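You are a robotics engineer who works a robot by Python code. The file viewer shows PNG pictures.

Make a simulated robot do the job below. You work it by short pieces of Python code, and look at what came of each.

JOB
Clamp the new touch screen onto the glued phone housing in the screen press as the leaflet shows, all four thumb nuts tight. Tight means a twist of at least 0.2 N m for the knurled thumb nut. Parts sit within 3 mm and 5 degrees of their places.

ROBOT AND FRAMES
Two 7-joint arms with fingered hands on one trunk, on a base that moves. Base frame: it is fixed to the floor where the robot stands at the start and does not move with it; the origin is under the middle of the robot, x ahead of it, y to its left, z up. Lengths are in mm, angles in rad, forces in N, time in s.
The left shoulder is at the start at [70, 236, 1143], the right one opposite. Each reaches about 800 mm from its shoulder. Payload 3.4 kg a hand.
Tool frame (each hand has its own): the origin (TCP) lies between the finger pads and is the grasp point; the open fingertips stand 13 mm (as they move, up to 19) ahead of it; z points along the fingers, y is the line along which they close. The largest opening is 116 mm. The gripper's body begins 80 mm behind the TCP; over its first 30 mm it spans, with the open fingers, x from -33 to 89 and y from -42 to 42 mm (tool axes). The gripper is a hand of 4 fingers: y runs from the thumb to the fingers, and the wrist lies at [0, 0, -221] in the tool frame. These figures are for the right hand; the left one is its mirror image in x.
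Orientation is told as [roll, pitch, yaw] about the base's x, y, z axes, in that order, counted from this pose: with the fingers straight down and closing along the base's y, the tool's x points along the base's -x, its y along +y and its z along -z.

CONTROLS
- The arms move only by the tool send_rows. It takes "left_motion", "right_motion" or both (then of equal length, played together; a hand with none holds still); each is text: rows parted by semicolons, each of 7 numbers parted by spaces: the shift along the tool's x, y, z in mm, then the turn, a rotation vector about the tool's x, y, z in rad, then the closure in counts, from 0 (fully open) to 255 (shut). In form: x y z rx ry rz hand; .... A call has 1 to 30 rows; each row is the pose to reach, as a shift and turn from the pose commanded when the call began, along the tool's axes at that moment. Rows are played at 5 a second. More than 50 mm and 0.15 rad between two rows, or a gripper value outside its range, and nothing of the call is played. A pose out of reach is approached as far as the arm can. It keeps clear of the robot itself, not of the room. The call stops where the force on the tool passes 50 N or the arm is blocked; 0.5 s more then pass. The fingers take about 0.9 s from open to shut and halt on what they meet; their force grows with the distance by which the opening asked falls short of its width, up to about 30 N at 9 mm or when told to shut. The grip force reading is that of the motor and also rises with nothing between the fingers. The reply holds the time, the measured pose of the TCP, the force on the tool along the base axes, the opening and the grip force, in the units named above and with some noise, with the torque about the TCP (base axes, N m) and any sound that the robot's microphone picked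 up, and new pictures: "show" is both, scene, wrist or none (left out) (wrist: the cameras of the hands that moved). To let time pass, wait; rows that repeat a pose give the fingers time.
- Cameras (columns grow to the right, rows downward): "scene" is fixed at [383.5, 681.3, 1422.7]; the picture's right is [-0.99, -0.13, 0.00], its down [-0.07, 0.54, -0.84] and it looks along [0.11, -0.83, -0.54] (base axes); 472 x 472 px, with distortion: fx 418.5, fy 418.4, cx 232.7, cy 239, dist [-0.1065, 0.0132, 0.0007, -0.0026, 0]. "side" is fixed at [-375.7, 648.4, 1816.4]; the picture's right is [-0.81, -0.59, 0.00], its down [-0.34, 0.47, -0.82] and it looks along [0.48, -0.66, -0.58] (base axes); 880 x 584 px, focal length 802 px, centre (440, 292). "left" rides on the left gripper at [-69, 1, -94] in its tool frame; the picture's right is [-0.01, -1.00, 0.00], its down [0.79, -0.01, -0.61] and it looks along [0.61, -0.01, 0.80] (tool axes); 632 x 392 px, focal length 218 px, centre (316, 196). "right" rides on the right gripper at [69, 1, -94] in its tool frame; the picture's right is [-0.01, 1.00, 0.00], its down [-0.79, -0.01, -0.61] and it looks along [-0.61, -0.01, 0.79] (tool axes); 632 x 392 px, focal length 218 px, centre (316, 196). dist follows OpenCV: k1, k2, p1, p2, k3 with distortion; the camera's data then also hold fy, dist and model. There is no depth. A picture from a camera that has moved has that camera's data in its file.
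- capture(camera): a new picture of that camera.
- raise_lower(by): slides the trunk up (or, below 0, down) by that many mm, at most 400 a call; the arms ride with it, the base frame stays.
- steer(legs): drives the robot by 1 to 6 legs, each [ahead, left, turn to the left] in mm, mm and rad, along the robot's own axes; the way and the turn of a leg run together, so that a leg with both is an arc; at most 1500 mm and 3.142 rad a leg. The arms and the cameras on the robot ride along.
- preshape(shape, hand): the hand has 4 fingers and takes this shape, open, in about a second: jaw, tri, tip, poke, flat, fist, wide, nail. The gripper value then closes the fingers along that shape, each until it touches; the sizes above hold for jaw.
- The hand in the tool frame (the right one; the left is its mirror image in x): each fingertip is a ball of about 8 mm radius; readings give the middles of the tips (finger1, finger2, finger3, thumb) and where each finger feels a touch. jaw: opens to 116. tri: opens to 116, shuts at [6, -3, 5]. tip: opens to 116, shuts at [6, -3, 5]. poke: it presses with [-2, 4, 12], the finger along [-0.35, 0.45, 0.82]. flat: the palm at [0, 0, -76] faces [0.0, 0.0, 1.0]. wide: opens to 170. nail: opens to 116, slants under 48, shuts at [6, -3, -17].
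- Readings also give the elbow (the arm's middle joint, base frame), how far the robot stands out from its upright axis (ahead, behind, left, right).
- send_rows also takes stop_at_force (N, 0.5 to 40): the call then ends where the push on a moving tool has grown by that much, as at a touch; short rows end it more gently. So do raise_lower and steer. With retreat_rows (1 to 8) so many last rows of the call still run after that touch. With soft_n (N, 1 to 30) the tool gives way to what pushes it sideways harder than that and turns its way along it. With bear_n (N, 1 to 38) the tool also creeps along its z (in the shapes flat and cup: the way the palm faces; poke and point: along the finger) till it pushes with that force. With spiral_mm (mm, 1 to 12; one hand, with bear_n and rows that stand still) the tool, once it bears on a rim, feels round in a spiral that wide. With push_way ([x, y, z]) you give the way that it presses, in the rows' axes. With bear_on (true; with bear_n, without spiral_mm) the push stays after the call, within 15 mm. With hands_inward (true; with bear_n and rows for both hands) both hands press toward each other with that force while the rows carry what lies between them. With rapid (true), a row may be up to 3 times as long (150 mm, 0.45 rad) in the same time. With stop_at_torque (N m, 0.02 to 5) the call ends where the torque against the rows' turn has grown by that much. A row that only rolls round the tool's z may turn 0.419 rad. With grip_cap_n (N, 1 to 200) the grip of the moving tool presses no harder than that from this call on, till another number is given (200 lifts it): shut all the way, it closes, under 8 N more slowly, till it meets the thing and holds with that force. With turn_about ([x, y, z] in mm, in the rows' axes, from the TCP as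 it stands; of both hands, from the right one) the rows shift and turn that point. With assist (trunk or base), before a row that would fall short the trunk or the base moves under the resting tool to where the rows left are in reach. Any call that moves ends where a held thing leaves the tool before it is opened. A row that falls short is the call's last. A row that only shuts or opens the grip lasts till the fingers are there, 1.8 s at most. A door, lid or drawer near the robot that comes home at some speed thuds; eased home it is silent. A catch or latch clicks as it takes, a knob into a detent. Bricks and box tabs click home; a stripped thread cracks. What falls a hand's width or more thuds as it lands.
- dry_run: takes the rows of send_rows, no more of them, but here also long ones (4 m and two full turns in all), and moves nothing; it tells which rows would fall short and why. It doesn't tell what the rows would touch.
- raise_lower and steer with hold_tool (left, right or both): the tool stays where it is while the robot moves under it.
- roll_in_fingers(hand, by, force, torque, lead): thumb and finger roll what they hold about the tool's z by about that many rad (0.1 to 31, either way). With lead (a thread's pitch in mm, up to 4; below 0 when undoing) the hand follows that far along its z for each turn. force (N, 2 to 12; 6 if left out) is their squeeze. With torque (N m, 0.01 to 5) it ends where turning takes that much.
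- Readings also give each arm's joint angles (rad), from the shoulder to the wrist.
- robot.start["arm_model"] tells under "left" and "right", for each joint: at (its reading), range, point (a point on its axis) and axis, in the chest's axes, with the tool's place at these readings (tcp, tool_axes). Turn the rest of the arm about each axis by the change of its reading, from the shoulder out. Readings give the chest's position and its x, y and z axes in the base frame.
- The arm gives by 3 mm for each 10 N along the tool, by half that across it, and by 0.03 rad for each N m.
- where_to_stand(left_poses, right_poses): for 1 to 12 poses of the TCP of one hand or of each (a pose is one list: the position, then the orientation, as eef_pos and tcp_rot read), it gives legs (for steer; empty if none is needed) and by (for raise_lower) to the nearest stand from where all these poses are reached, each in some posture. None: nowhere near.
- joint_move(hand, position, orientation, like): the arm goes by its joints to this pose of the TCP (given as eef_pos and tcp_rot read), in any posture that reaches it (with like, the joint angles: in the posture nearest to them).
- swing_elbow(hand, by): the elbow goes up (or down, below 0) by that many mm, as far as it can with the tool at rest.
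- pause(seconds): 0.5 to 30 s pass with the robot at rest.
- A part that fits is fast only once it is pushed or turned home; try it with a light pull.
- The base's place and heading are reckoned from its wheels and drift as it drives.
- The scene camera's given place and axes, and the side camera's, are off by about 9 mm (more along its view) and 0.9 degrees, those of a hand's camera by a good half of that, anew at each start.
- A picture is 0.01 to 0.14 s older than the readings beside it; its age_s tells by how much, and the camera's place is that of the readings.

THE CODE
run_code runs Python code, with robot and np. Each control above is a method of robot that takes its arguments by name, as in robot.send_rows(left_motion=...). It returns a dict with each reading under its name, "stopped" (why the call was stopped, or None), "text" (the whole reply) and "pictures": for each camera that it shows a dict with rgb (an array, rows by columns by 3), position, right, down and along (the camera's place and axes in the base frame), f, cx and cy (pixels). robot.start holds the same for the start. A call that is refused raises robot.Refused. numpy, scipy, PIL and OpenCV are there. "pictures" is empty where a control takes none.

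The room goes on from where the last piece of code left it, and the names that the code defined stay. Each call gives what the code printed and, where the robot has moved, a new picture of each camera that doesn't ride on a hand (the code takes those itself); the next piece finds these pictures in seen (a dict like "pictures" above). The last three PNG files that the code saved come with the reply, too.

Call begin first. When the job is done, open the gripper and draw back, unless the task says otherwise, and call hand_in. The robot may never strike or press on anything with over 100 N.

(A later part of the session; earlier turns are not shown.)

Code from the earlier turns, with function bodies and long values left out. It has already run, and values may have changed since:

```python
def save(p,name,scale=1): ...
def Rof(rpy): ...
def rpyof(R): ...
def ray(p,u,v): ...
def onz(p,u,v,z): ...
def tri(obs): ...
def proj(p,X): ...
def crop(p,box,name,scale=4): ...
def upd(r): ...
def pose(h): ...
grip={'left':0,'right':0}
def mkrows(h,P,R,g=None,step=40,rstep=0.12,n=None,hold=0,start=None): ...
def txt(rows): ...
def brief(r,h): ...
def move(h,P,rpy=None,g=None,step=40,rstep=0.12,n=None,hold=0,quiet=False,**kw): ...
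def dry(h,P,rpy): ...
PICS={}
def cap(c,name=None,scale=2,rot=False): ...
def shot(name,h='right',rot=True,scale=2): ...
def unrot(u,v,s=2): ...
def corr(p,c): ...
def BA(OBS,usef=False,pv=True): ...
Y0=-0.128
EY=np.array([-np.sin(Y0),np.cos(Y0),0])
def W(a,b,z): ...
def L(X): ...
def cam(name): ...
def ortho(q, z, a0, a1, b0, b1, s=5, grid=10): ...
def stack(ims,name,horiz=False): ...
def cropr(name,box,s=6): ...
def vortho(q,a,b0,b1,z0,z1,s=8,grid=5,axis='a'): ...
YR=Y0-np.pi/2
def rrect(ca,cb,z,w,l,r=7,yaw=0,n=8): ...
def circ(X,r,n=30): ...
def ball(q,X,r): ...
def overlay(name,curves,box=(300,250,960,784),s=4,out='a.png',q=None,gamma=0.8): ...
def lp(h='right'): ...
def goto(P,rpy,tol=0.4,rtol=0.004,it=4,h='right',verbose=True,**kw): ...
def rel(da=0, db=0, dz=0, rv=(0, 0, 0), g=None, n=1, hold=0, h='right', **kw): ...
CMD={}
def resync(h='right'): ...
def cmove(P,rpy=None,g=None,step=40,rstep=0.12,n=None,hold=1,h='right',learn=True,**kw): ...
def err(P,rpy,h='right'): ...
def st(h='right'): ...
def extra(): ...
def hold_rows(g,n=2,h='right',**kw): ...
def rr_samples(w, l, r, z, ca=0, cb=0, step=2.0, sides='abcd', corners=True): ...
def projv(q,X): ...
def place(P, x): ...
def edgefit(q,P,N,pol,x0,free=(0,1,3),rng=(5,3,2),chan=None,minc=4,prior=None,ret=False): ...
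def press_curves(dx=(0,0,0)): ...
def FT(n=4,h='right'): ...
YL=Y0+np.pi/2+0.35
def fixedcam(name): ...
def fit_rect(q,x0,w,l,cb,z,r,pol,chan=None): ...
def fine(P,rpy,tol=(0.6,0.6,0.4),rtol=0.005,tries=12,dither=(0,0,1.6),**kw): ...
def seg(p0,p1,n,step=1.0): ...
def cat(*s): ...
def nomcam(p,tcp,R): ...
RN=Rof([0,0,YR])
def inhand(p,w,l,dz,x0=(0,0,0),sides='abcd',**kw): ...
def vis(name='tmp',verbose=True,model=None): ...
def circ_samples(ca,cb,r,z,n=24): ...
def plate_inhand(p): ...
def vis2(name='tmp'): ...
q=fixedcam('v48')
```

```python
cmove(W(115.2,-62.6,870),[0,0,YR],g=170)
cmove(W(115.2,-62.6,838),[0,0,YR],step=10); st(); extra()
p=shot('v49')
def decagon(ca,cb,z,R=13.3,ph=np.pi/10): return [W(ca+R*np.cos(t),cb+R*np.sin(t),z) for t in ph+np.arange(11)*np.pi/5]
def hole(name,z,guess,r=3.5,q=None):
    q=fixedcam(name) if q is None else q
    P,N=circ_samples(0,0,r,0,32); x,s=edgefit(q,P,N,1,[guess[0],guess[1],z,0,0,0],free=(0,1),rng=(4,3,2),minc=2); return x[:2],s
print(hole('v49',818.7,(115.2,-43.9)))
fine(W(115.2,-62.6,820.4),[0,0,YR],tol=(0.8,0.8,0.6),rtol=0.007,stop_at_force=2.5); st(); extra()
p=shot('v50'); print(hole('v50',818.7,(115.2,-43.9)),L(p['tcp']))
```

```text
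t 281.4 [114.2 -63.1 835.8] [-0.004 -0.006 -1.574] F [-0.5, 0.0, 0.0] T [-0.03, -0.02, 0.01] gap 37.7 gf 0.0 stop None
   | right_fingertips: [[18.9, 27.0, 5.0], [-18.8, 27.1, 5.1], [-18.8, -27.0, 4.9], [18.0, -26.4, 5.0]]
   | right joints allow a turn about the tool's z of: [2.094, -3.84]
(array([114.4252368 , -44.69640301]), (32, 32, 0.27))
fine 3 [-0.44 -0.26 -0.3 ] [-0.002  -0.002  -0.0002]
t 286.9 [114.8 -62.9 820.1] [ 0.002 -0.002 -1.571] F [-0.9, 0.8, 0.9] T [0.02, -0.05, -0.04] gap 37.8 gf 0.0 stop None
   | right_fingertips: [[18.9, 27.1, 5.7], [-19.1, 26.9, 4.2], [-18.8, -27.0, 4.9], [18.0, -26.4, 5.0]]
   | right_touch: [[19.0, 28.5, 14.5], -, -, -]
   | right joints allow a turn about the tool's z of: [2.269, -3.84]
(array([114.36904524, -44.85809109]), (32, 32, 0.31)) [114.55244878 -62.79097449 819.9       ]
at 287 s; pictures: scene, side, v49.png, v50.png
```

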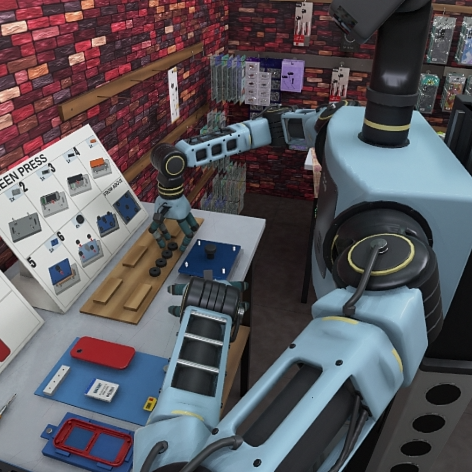

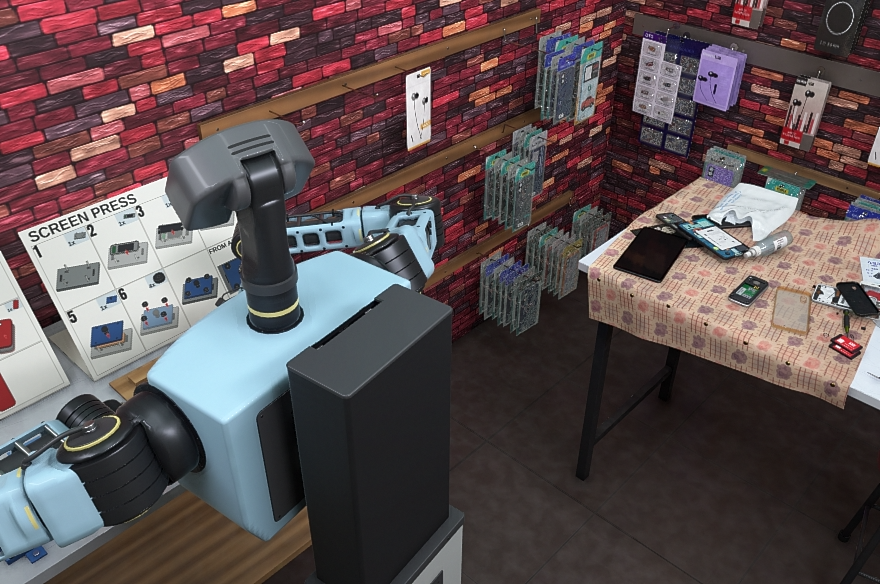

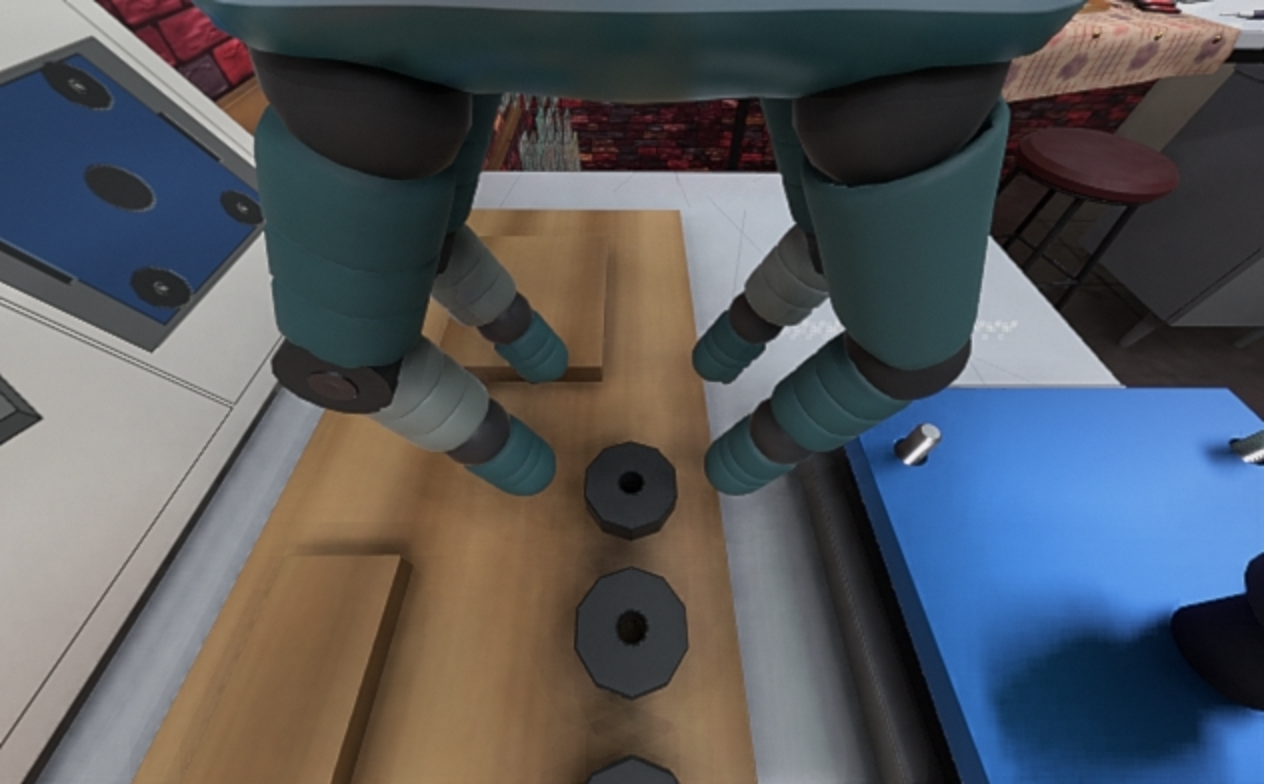

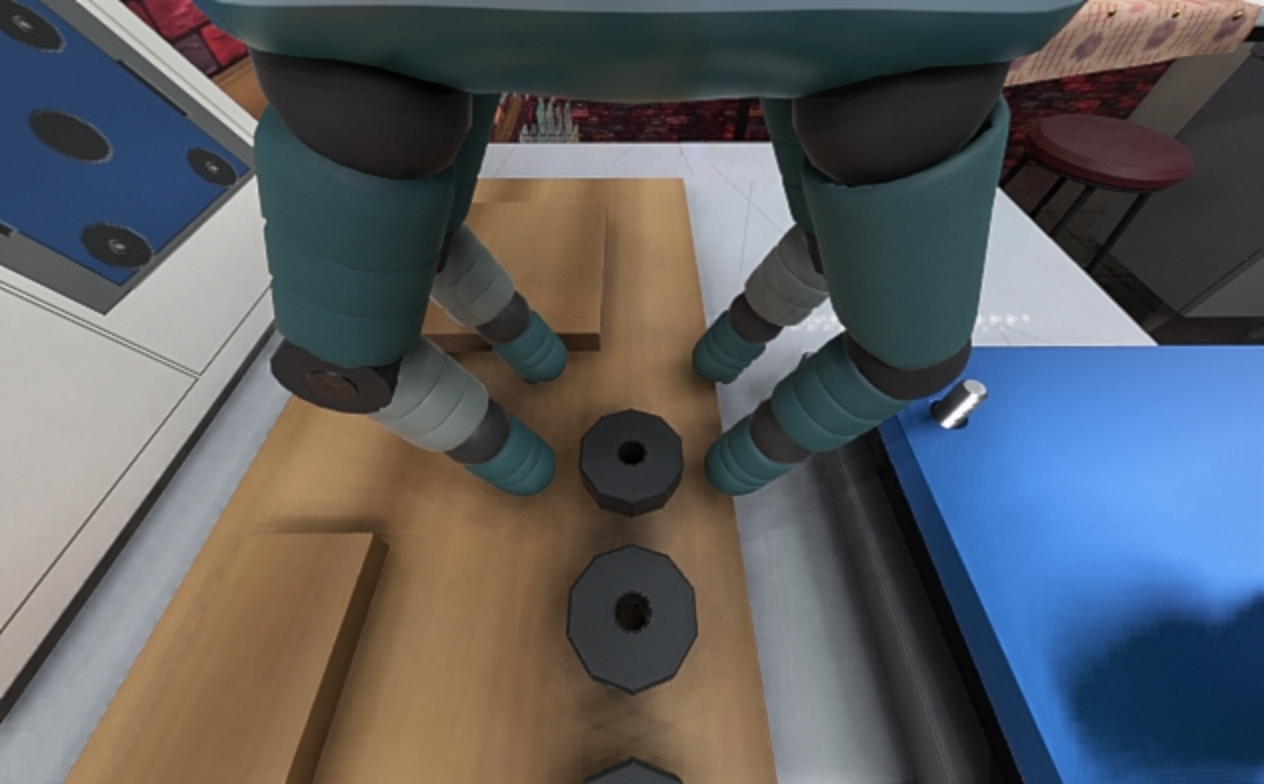

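```python
rel(0,-0.7,1.2,hold=2); st()
p=shot('v51'); print(hole('v51',818.7,(115.2,-43.9)),L(p['tcp']))
hold_rows(255,3,grip_cap_n=6); st(); extra()
p=shot('v52'); print(hole('v52',818.7,(115.2,-43.9)),L(p['tcp']))
resync(); P=CMD['right'][0].copy()
cmove(P+[0,0,20],n=4,hold=2); st(); extra()
p=shot('v53')
stack([cropr(v,(500,300,760,560),5) for v in ('v51','v52','v53')],'a.png',True)
```

```text
t 288.1 [114.4 -63.5 820.1] [ 0.002 -0.002 -1.571] F [-0.3, 0.3, 0.5] T [0.01, 0.04, -0.03] gap 38.0 gf 0.1 stop None
(array([114.40843734, -44.85884269]), (32, 32, 0.28)) [114.4306754  -63.41159615 820.2       ]
t 290.1 [114.3 -63.3 820.5] [ 0.002 -0.002 -1.571] F [-0.5, -0.7, 0.8] T [0.03, -0.03, 0.03] gap 27.9 gf 0.0 stop None
   | right_mean force: [-0.2, -0.05, 0.42]
   | right_fingertips: [[19.5, 17.0, 4.9], [-18.3, 12.5, 4.3], [-18.5, -25.3, 4.7], [17.4, -25.4, 4.2]]
   | right_touch: [[19.5, 14.9, 11.5], -, -, [18.5, -18.4, 4.9]]
   | right joints allow a turn about the tool's z of: [2.269, -3.84]
(array([114.62390484, -45.07421695]), (5, 32, 0.1)) [114.41791033 -63.31241423 820.4       ]
t 291.9 [115.1 -63.6 840.1] [ 0.002 -0.002 -1.571] F [0.5, -0.8, -0.5] T [0.01, 0.03, -0.01] gap 23.2 gf 6.0 stop None
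   | right_mean force: [-0.68, -0.02, -0.59]
   | right_fingertips: [[19.4, 14.7, 4.4], [-19.3, 1.3, 1.9], [-18.6, -14.2, 2.1], [17.8, -23.6, 3.9]]
   | right_touch: [[18.2, 9.9, 4.0], -, -, [17.5, -17.7, 4.2]]
   | right joints allow a turn about the tool's z of: [2.094, -3.84]
at 292 s; pictures: scene, side, v52.png, v53.png, a.png
```

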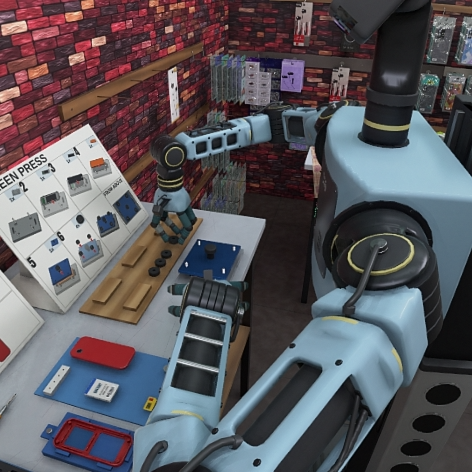

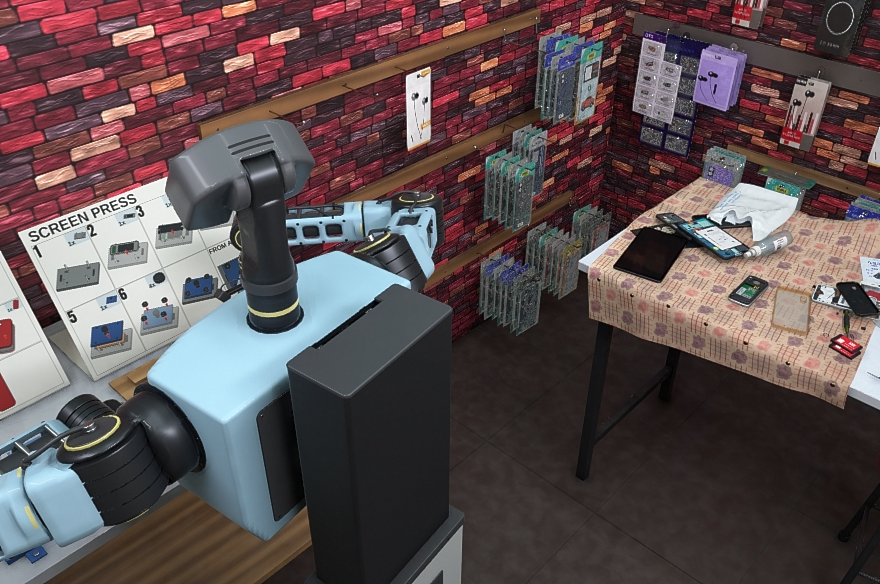

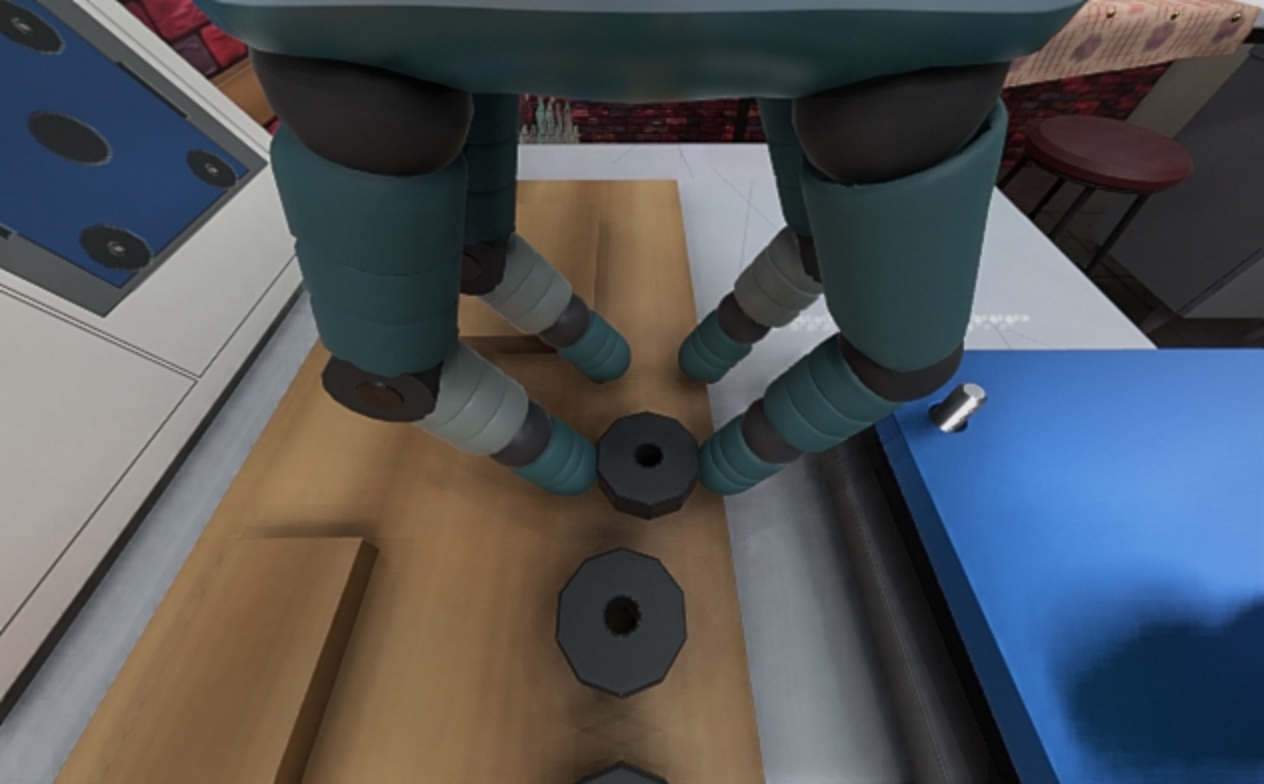

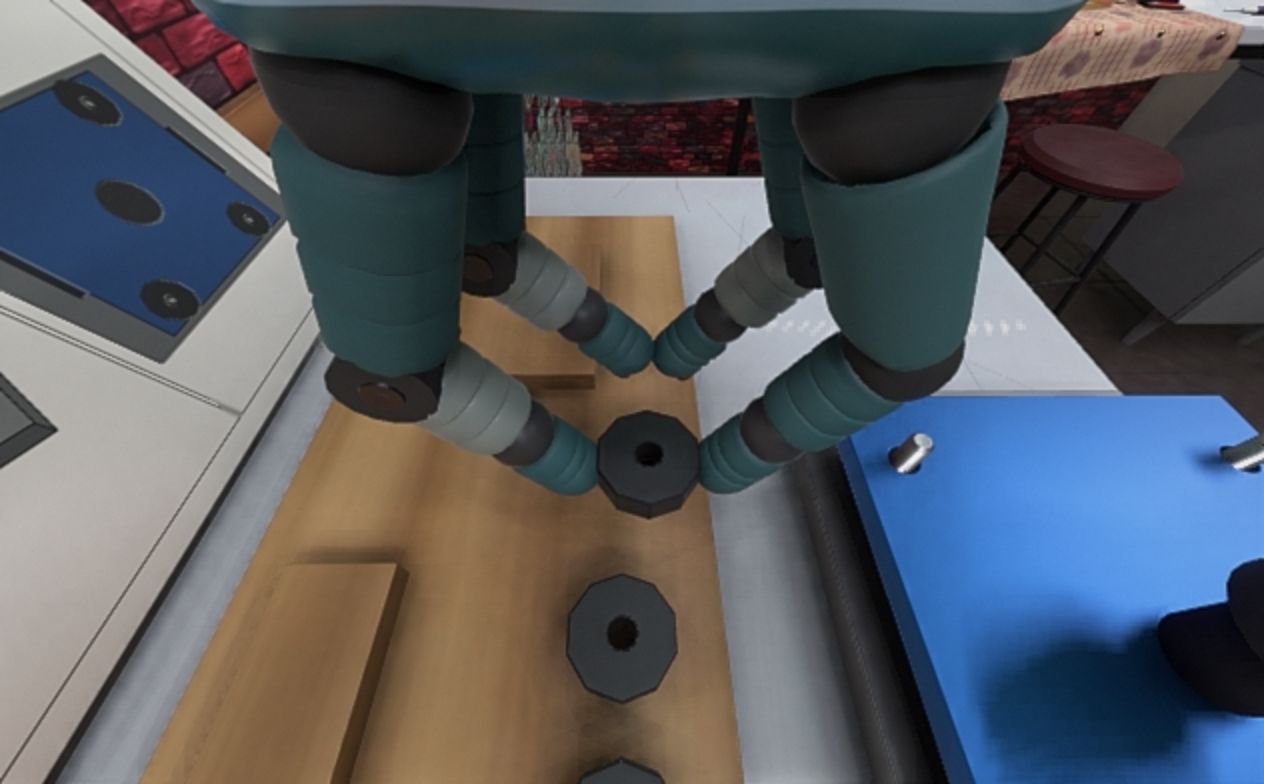

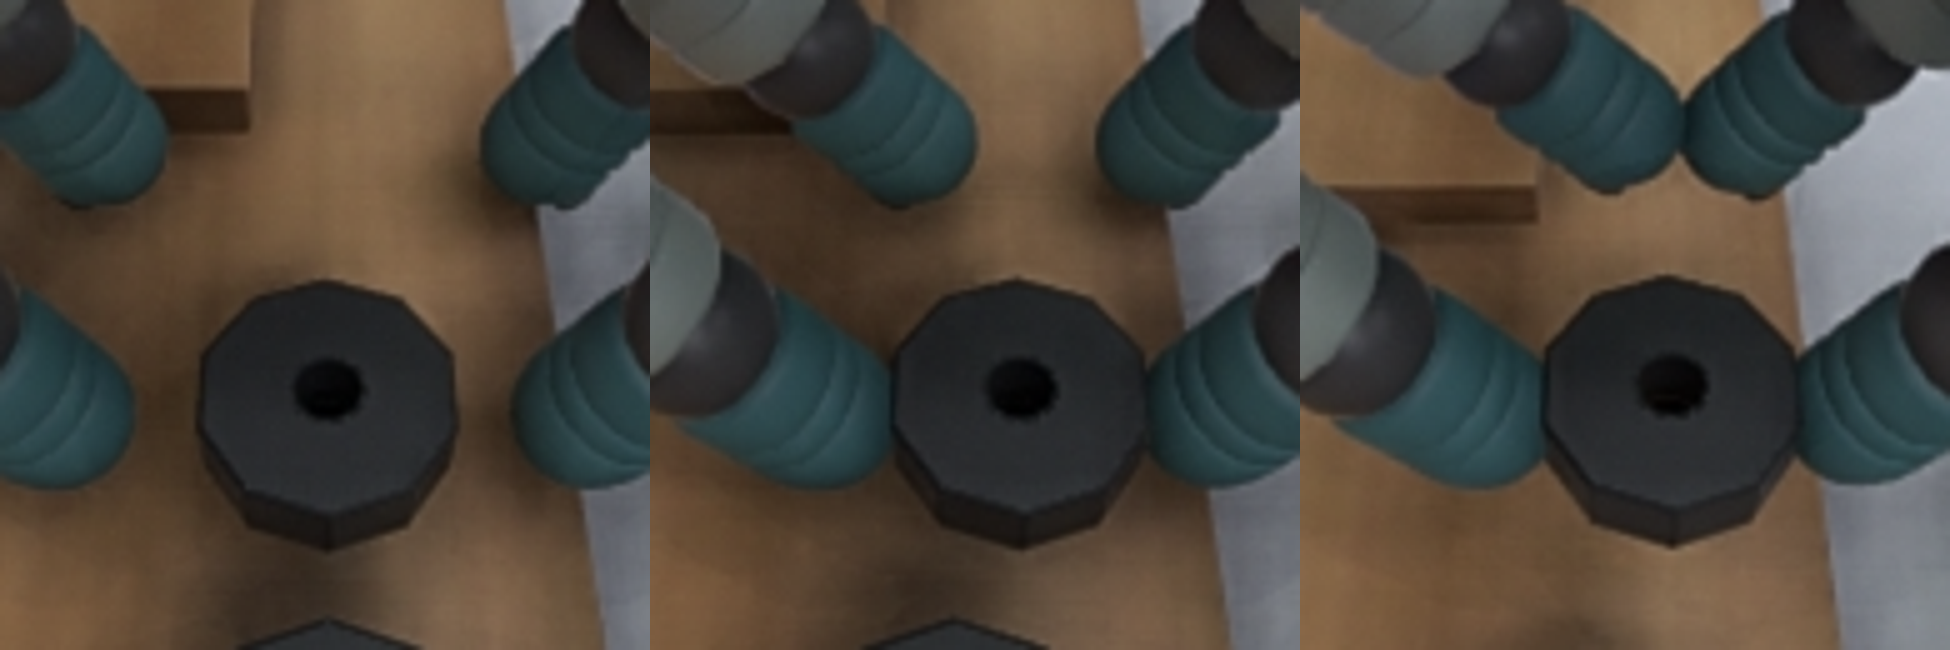

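```python
def nut_inhand(p,dz=1.7,guess=(0,18.7),r=3.5):
    q=nomcam(p,W(0,0,900),RN); P,N=circ_samples(0,0,r,0,32)
    x,s=edgefit(q,P,N,1,[guess[0],guess[1],900-dz,0,0,0],free=(0,1),rng=(5,3,2),minc=2); return x[:2],s
print(nut_inhand(PICS['v53'],guess=(-4.4,18.5)))
cmove(W(122+4.4,-61,828),[0,0,YR],step=6); st()
for z in (824,822.5,821.3,820.4):
    r=cmove(W(122+4.4,-61,z),[0,0,YR],stop_at_force=2); st()
    if r['stopped']: break
hold_rows(165,3); st(); extra()
resync()
cmove(W(122,-61,822.3),[0,0,YR],n=2,hold=2); st(); extra()
p=shot('v54'); print(hole('v54',818.7,(122,-42.5)),L(p['tcp']))
```

```text
(array([-4.49021307, 17.96393458]), (32, 32, 0.16))
t 293.5 [126.3 -60.8 829.1] [ 0.     0.008 -1.573] F [0.4, 0.4, -0.3] T [0.03, 0.0, 0.0] gap 23.2 gf 5.6 stop None
t 294.4 [127.  -61.1 824.1] [ 0.001  0.    -1.573] F [0.3, 0.2, -0.8] T [-0.01, -0.01, 0.01] gap 23.2 gf 6.2 stop None
t 295.1 [126.4 -60.1 823.4] [ 0.001  0.    -1.573] F [-0.9, 0.3, 0.0] T [-0.01, 0.0, -0.01] gap 23.2 gf 6.2 stop None
t 296.0 [126.9 -61.4 821.9] [ 0.001 -0.002 -1.573] F [0.1, -0.2, 0.1] T [-0.02, -0.05, -0.01] gap 23.2 gf 5.6 stop None
t 296.5 [126.9 -61.4 821.4] [ 0.001  0.    -1.573] F [0.9, 0.0, -0.8] T [0.01, -0.02, 0.0] gap 23.2 gf 5.9 stop None
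t 298.1 [126.5 -61.6 821. ] [ 0.001 -0.002 -1.573] F [-0.5, 0.6, 0.5] T [0.0, 0.01, 0.03] gap 42.7 gf 0.0 stop None
   | right_mean force: [0.04, -0.01, 0.44]
   | right_fingertips: [[18.6, 28.1, 3.5], [-19.5, 28.2, 4.1], [-19.3, -29.3, 4.3], [18.1, -28.7, 3.6]]
   | right_touch: [-, -, [-17.7, -31.4, 14.0], -]
   | right joints allow a turn about the tool's z of: [2.269, -3.84]
t 299.0 [122.6 -59.9 822.1] [ 0.     0.    -1.562] F [-0.5, 0.6, 0.1] T [0.01, -0.04, -0.01] gap 42.6 gf 0.0 stop None
   | right_mean force: [-0.45, 0.54, 0.15]
   | right_fingertips: [[18.6, 28.1, 3.5], [-19.5, 28.2, 4.1], [-19.0, -28.1, 4.9], [18.1, -28.7, 3.6]]
   | right joints allow a turn about the tool's z of: [2.269, -3.84]
(array([121.97554996, -43.37508317]), (32, 32, 0.17)) [122.65395851 -59.93343358 822.1       ]
at 300 s; pictures: scene, side, v54.png
```

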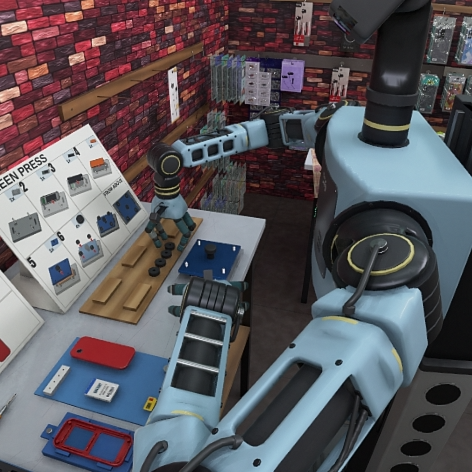

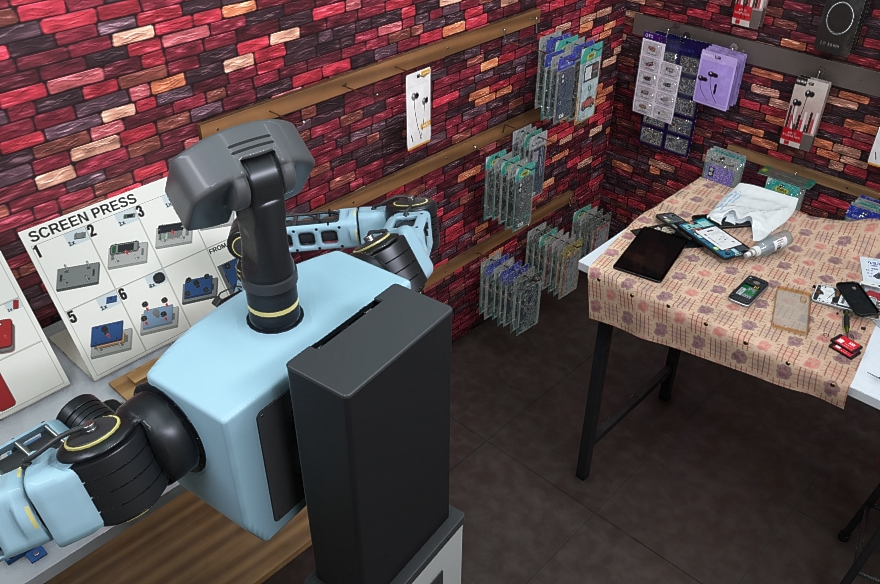

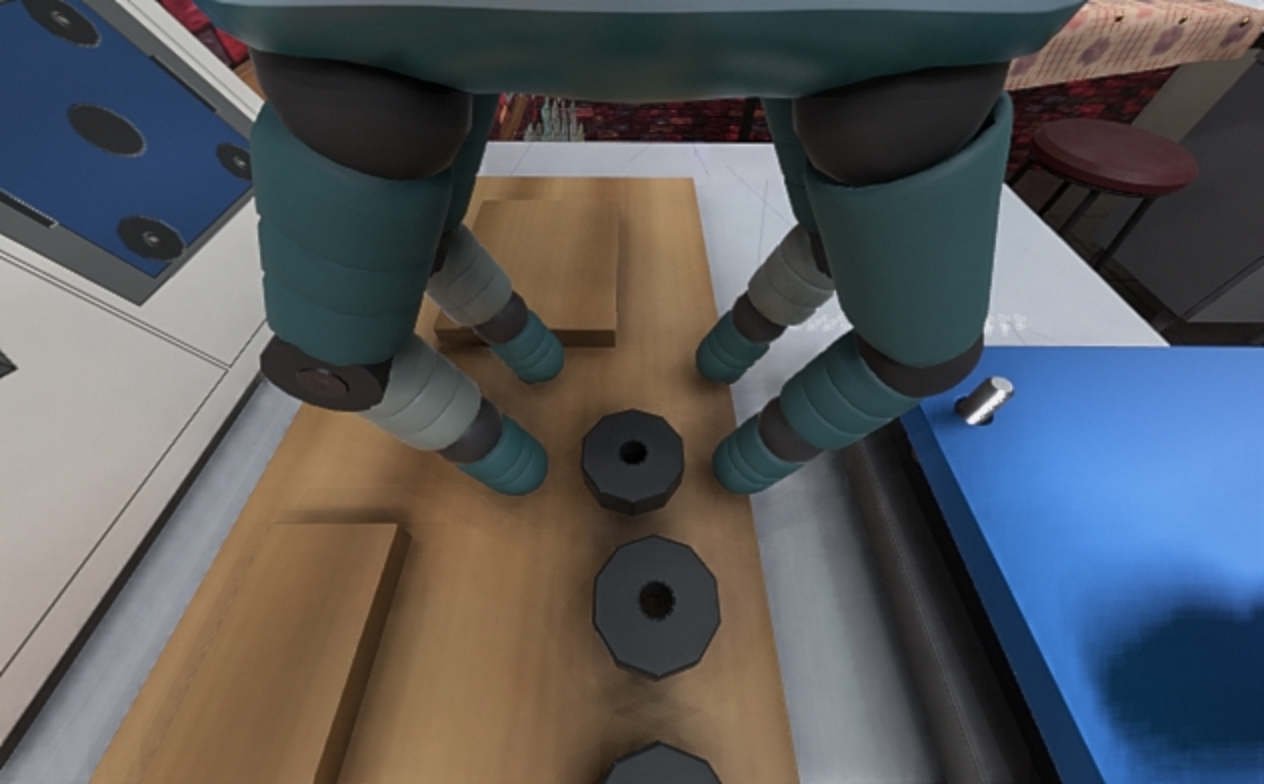

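```python
rel(-0.4,-1.8,0.2,hold=2); st()
p=shot('v55'); print(hole('v55',818.7,(122,-43.4)),L(p['tcp']))
hold_rows(255,3,grip_cap_n=6); st(); extra()
p=shot('v56')
r=upd(robot.roll_in_fingers(hand='right',by=0.6,force=5)); st(); extra()
p=shot('v57')
stack([cropr(v,(500,300,760,560),5) for v in ('v55','v56','v57')],'a.png',True)
```

```text
t 300.2 [122.9 -62.3 821.4] [ 0.     0.    -1.562] F [0.2, 0.1, 0.1] T [0.0, -0.01, 0.02] gap 42.6 gf 0.1 stop None
(array([122.7655516 , -43.30322022]), (32, 32, 0.24)) [122.84837335 -62.22738277 821.4       ]
t 302.8 [122.8 -62.2 821.4] [-0.002  0.    -1.562] F [-0.3, 0.4, -0.8] T [0.03, -0.01, -0.03] gap 20.5 gf 0.1 stop None
   | right_mean force: [-0.08, -0.09, 0.16]
   | right_fingertips: [[18.9, 21.2, 4.6], [-19.3, 13.4, 4.2], [-18.5, -5.0, 4.0], [18.3, -20.1, 4.2]]
   | right_touch: [[18.9, 14.5, 4.4], -, -, [18.8, -12.9, 3.7]]
   | right joints allow a turn about the tool's z of: [2.269, -3.84]
t 310.2 [120.5 -60.9 821.8] [-0.007 -0.001 -2.161] F [-0.5, 1.7, 1.1] T [-0.04, 0.0, -0.02] gap 23.5 gf 0.1 stop None
   | right_mean force: [-0.38, 0.83, 0.49]
   | right_fingertips: [[19.1, 20.2, 4.9], [-19.9, 20.1, 5.6], [-18.8, -20.0, 4.9], [18.3, -20.0, 5.3]]
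   | right_touch: [[19.2, 14.0, 4.4], [-22.1, 26.6, 6.6], -, [19.8, -13.1, 5.0]]
   | fingers rolled: 0.593
   | strokes: 1
at 311 s; pictures: scene, side, v56.png, v57.png, a.png
```

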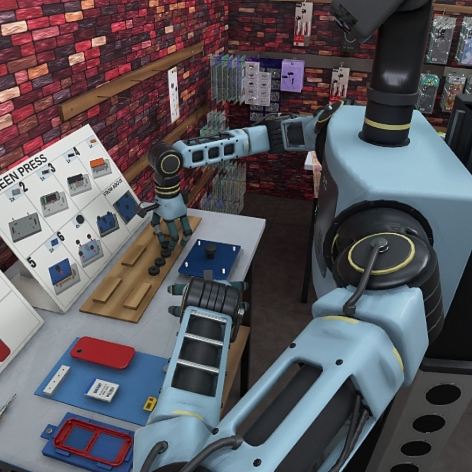

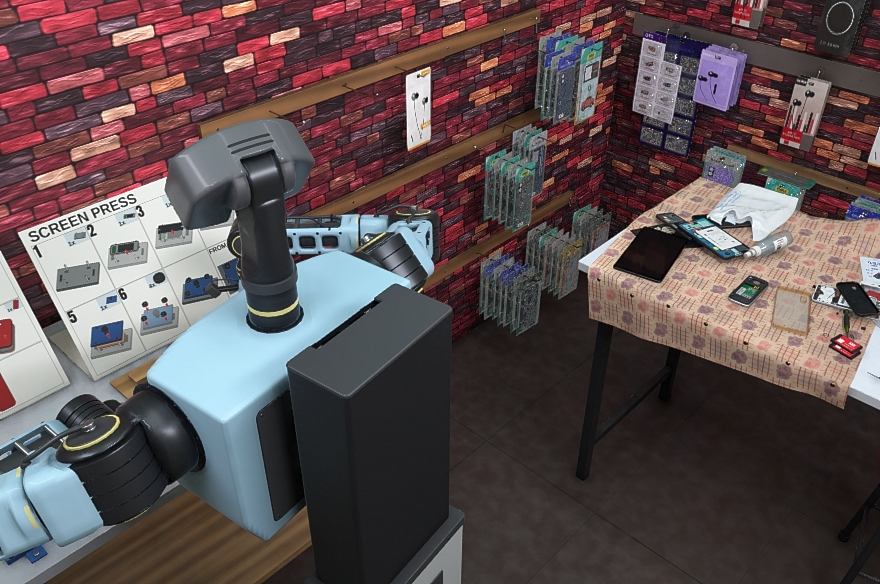

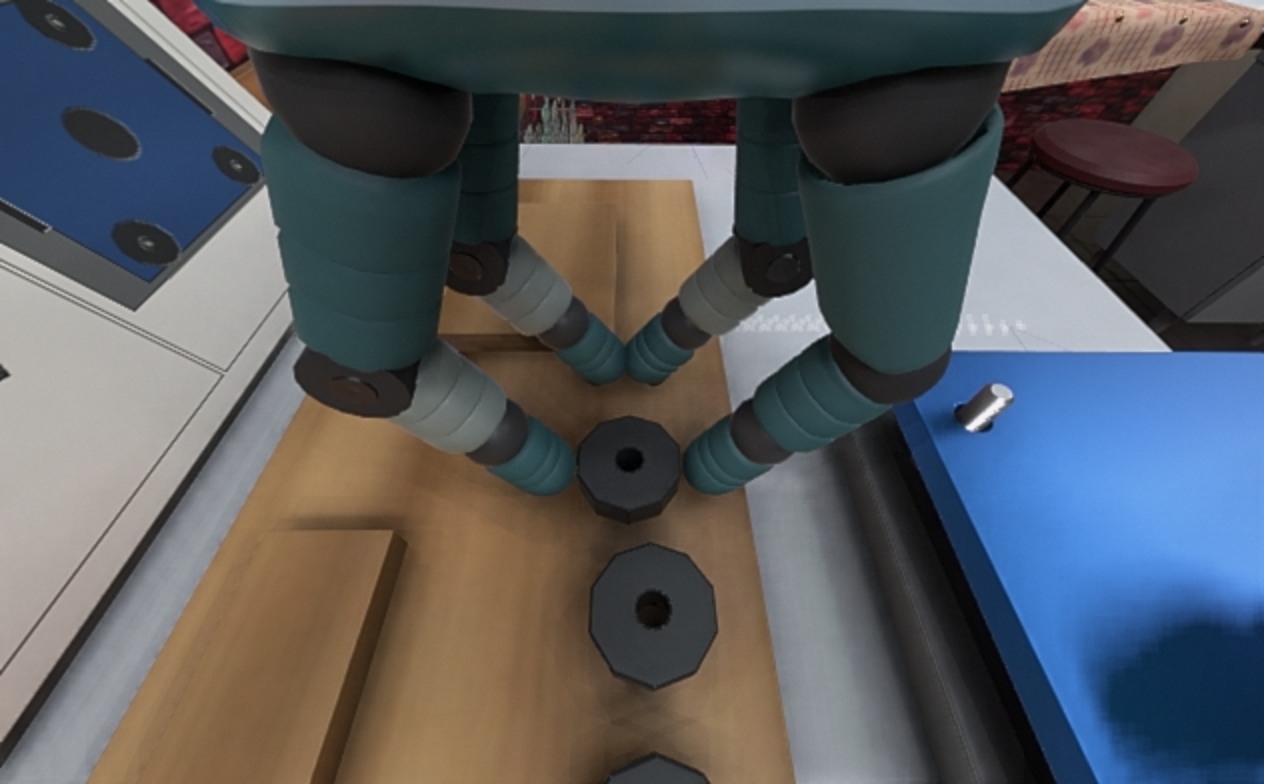

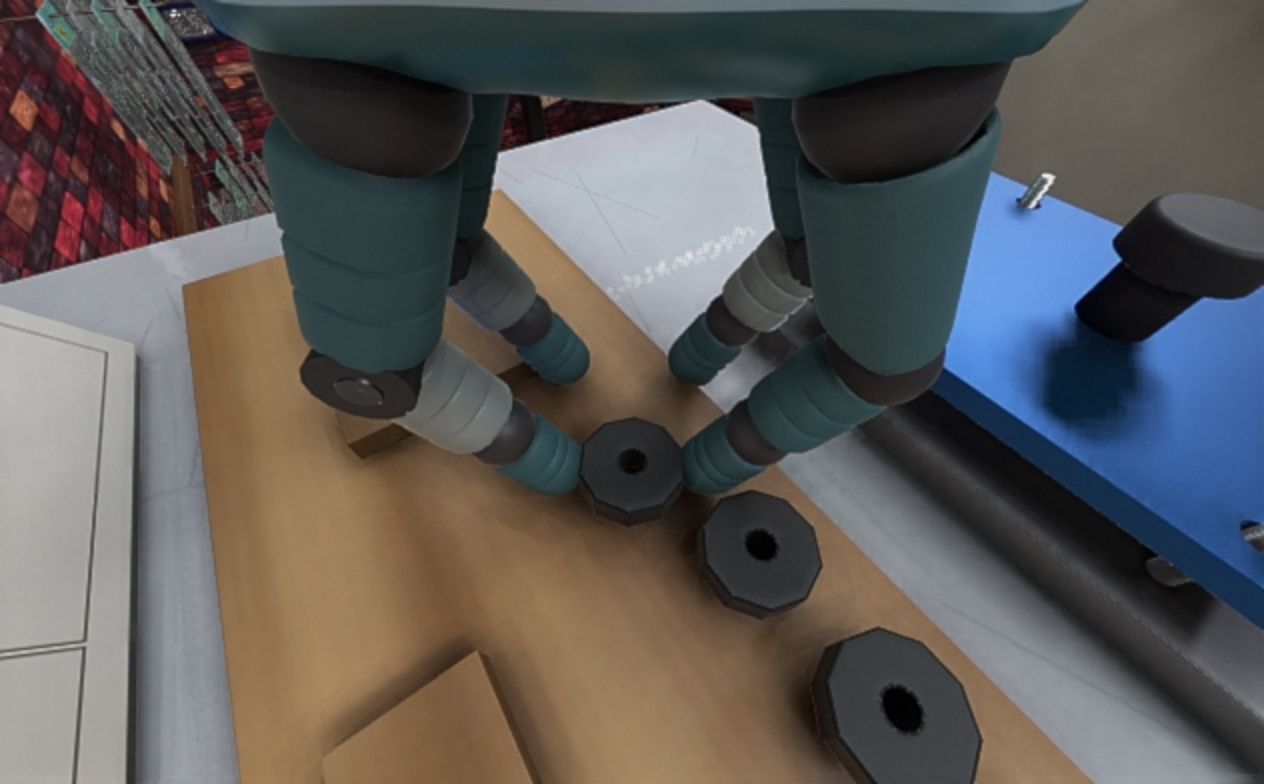

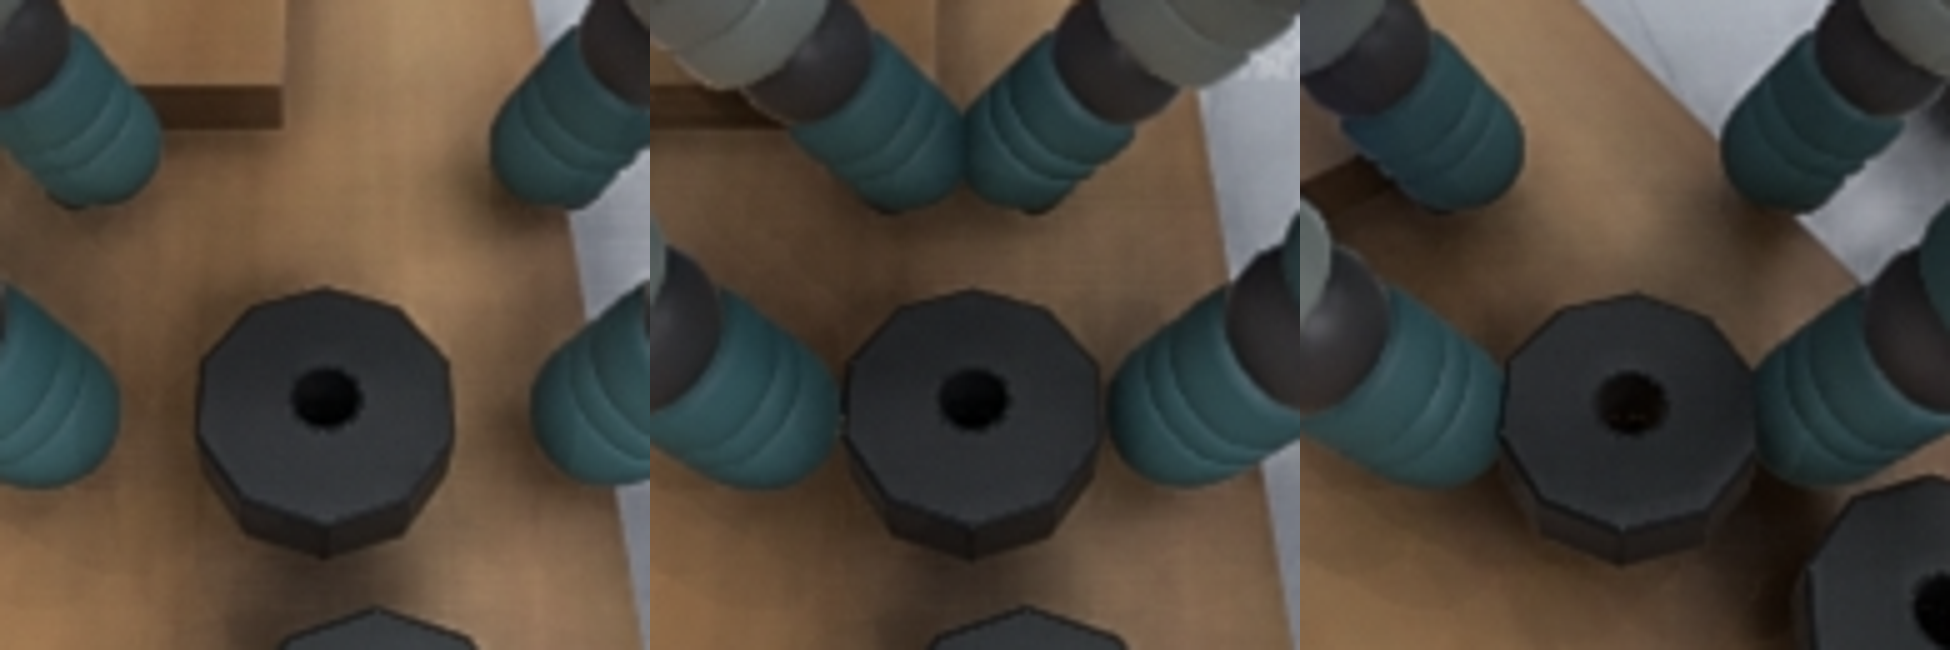

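```python
q=nomcam(PICS['v57'],W(0,0,900),RN)
def onplane_x(uv,x):
    o,d=ray(q,*unrot(*uv)); X=o+d*((W(0,x,0)-o)@EY)/(d@EY); return (L(X)-[0,0,900]).round(1)
for n,uv in (('tip',(549,462)),('dip',(508,430)),('mid',(455,392)),('pip',(362,372)),('outer dip',(483,462)),('outer mid',(410,428))): print(n,onplane_x(uv,19))
hold_rows(175,2); st(); extra()
resync(); P=CMD['right'][0].copy()
cmove(P+[0,0,40],step=8)
cmove(W(120,-40,875),[0,0,YR]); st()
p=shot('v58')
```

```text
tip [20.7 19.  -3.9]
dip [27.7 19.  11.2]
mid [35.  19.  25.3]
pip [50.4 19.  31.6]
outer dip [37.2 19.  -3.8]
outer mid [49.2 19.  12.1]
t 312.1 [121.6 -62.5 822.7] [-0.007  0.    -2.161] F [1.1, -0.7, -0.4] T [-0.01, 0.0, -0.01] gap 38.0 gf 0.0 stop None
   | right_mean force: [-0.37, 0.64, 0.3]
   | right_fingertips: [[19.2, 26.0, 3.9], [-19.4, 29.1, 4.5], [-18.7, -26.9, 4.7], [18.9, -27.6, 5.3]]
   | right joints allow a turn about the tool's z of: [1.92, -4.363]
t 315.5 [121.2 -40.8 875.8] [ 0.001 -0.005 -1.575] F [-0.6, -0.4, -0.2] T [-0.03, 0.0, 0.01] gap 37.1 gf 0.0 stop None
at 316 s; pictures: scene, side, v58.png
```

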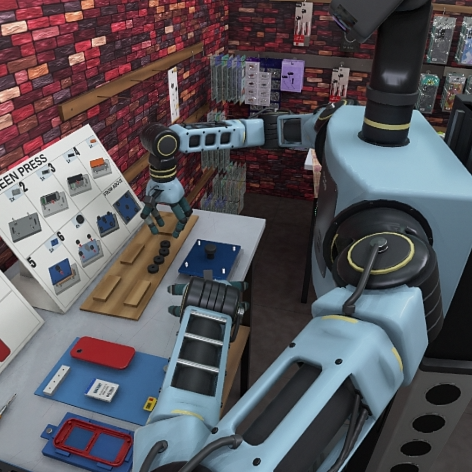

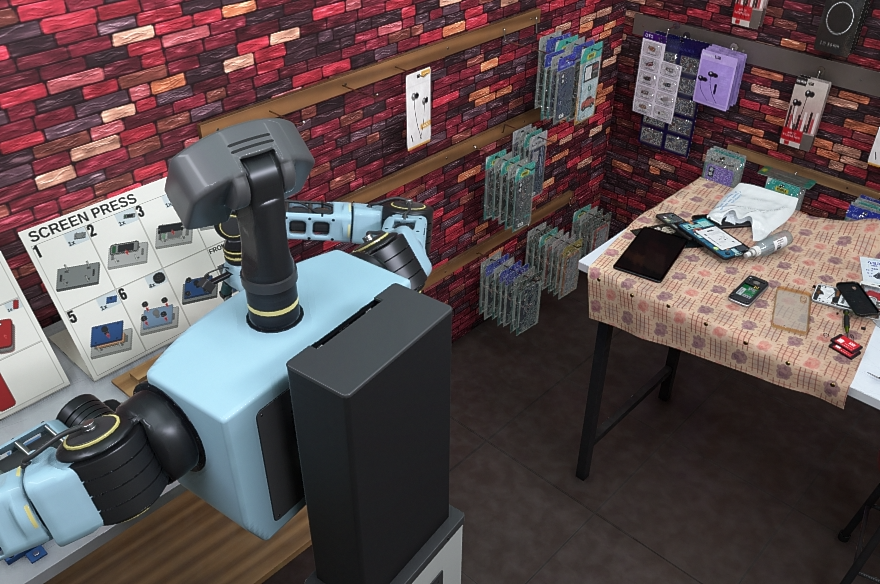

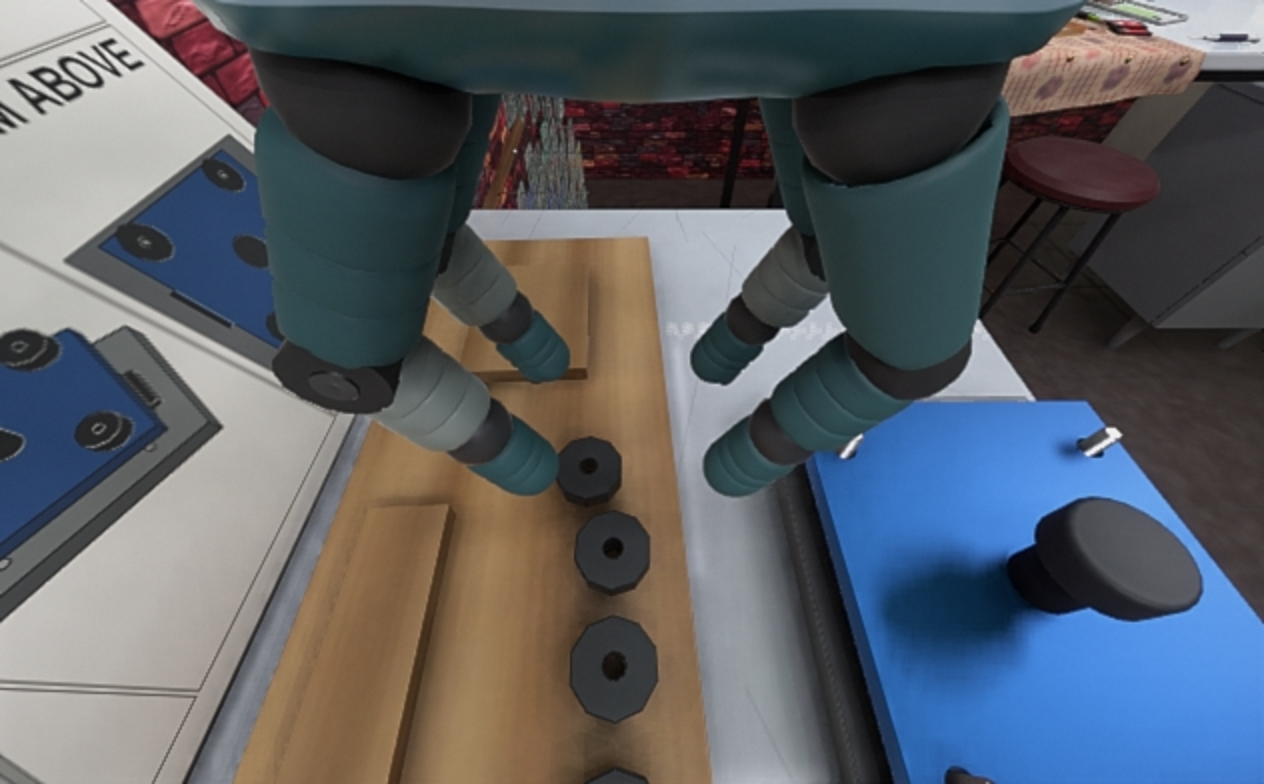

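```python
q=fixedcam('v58')
NUT=[]
for uv in ((589,466),(613,548),(615,665)):
    g=L(onz(q,*unrot(*uv),818.7)); c,s=hole('v58',818.7,g[:2]); NUT.append(c); print(c.round(1),s)
print('tray corner',L(onz(q,*unrot(648,237),805.5)).round(1),'was',L(onz(fixedcam('s_tip'),*unrot(665,233),805.5)).round(1))
c=NUT[0]; PS=Y0+0.26
r=upd(robot.preshape(shape='jaw',hand='right')); grip['right']=0
cmove(W(c[0],c[1],865),[0,0,PS],g=215,rstep=0.14); st(); extra()
cmove(W(c[0],c[1],840),[0,0,PS],step=8); st()
p=shot('v59'); print(hole('v59',818.7,c),L(p['tcp']))
```

```text
[137.2 -48.8] (32, 32, 0.06)
[127.3 -17.3] (32, 32, 0.03)
[126.5  17. ] (32, 32, 0.21)
tray corner [ 108.  -222.3  805.5] was [  88.7 -207.5  805.5]
t 320.2 [137.6 -48.6 865.6] [0.005 0.    0.255] F [0.7, 0.2, -0.4] T [0.0, -0.01, 0.02] gap 18.7 gf 0.0 stop None
   | right_fingertips: [[19.5, 16.8, 3.4], [-19.2, 16.4, 4.9], [-19.8, -17.7, 5.5], [18.6, -16.9, 4.5]]
   | right joints allow a turn about the tool's z of: [4.014, -1.92]
t 321.4 [137.2 -48.7 838.5] [0.005 0.002 0.254] F [-1.1, -0.3, -0.3] T [-0.01, 0.0, -0.02] gap 18.7 gf 0.1 stop None
(array([135.89673714, -47.50923021]), (32, 32, 0.18)) [137.12478439 -48.59345128 838.5       ]
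at 322 s; pictures: scene, side, v59.png
```

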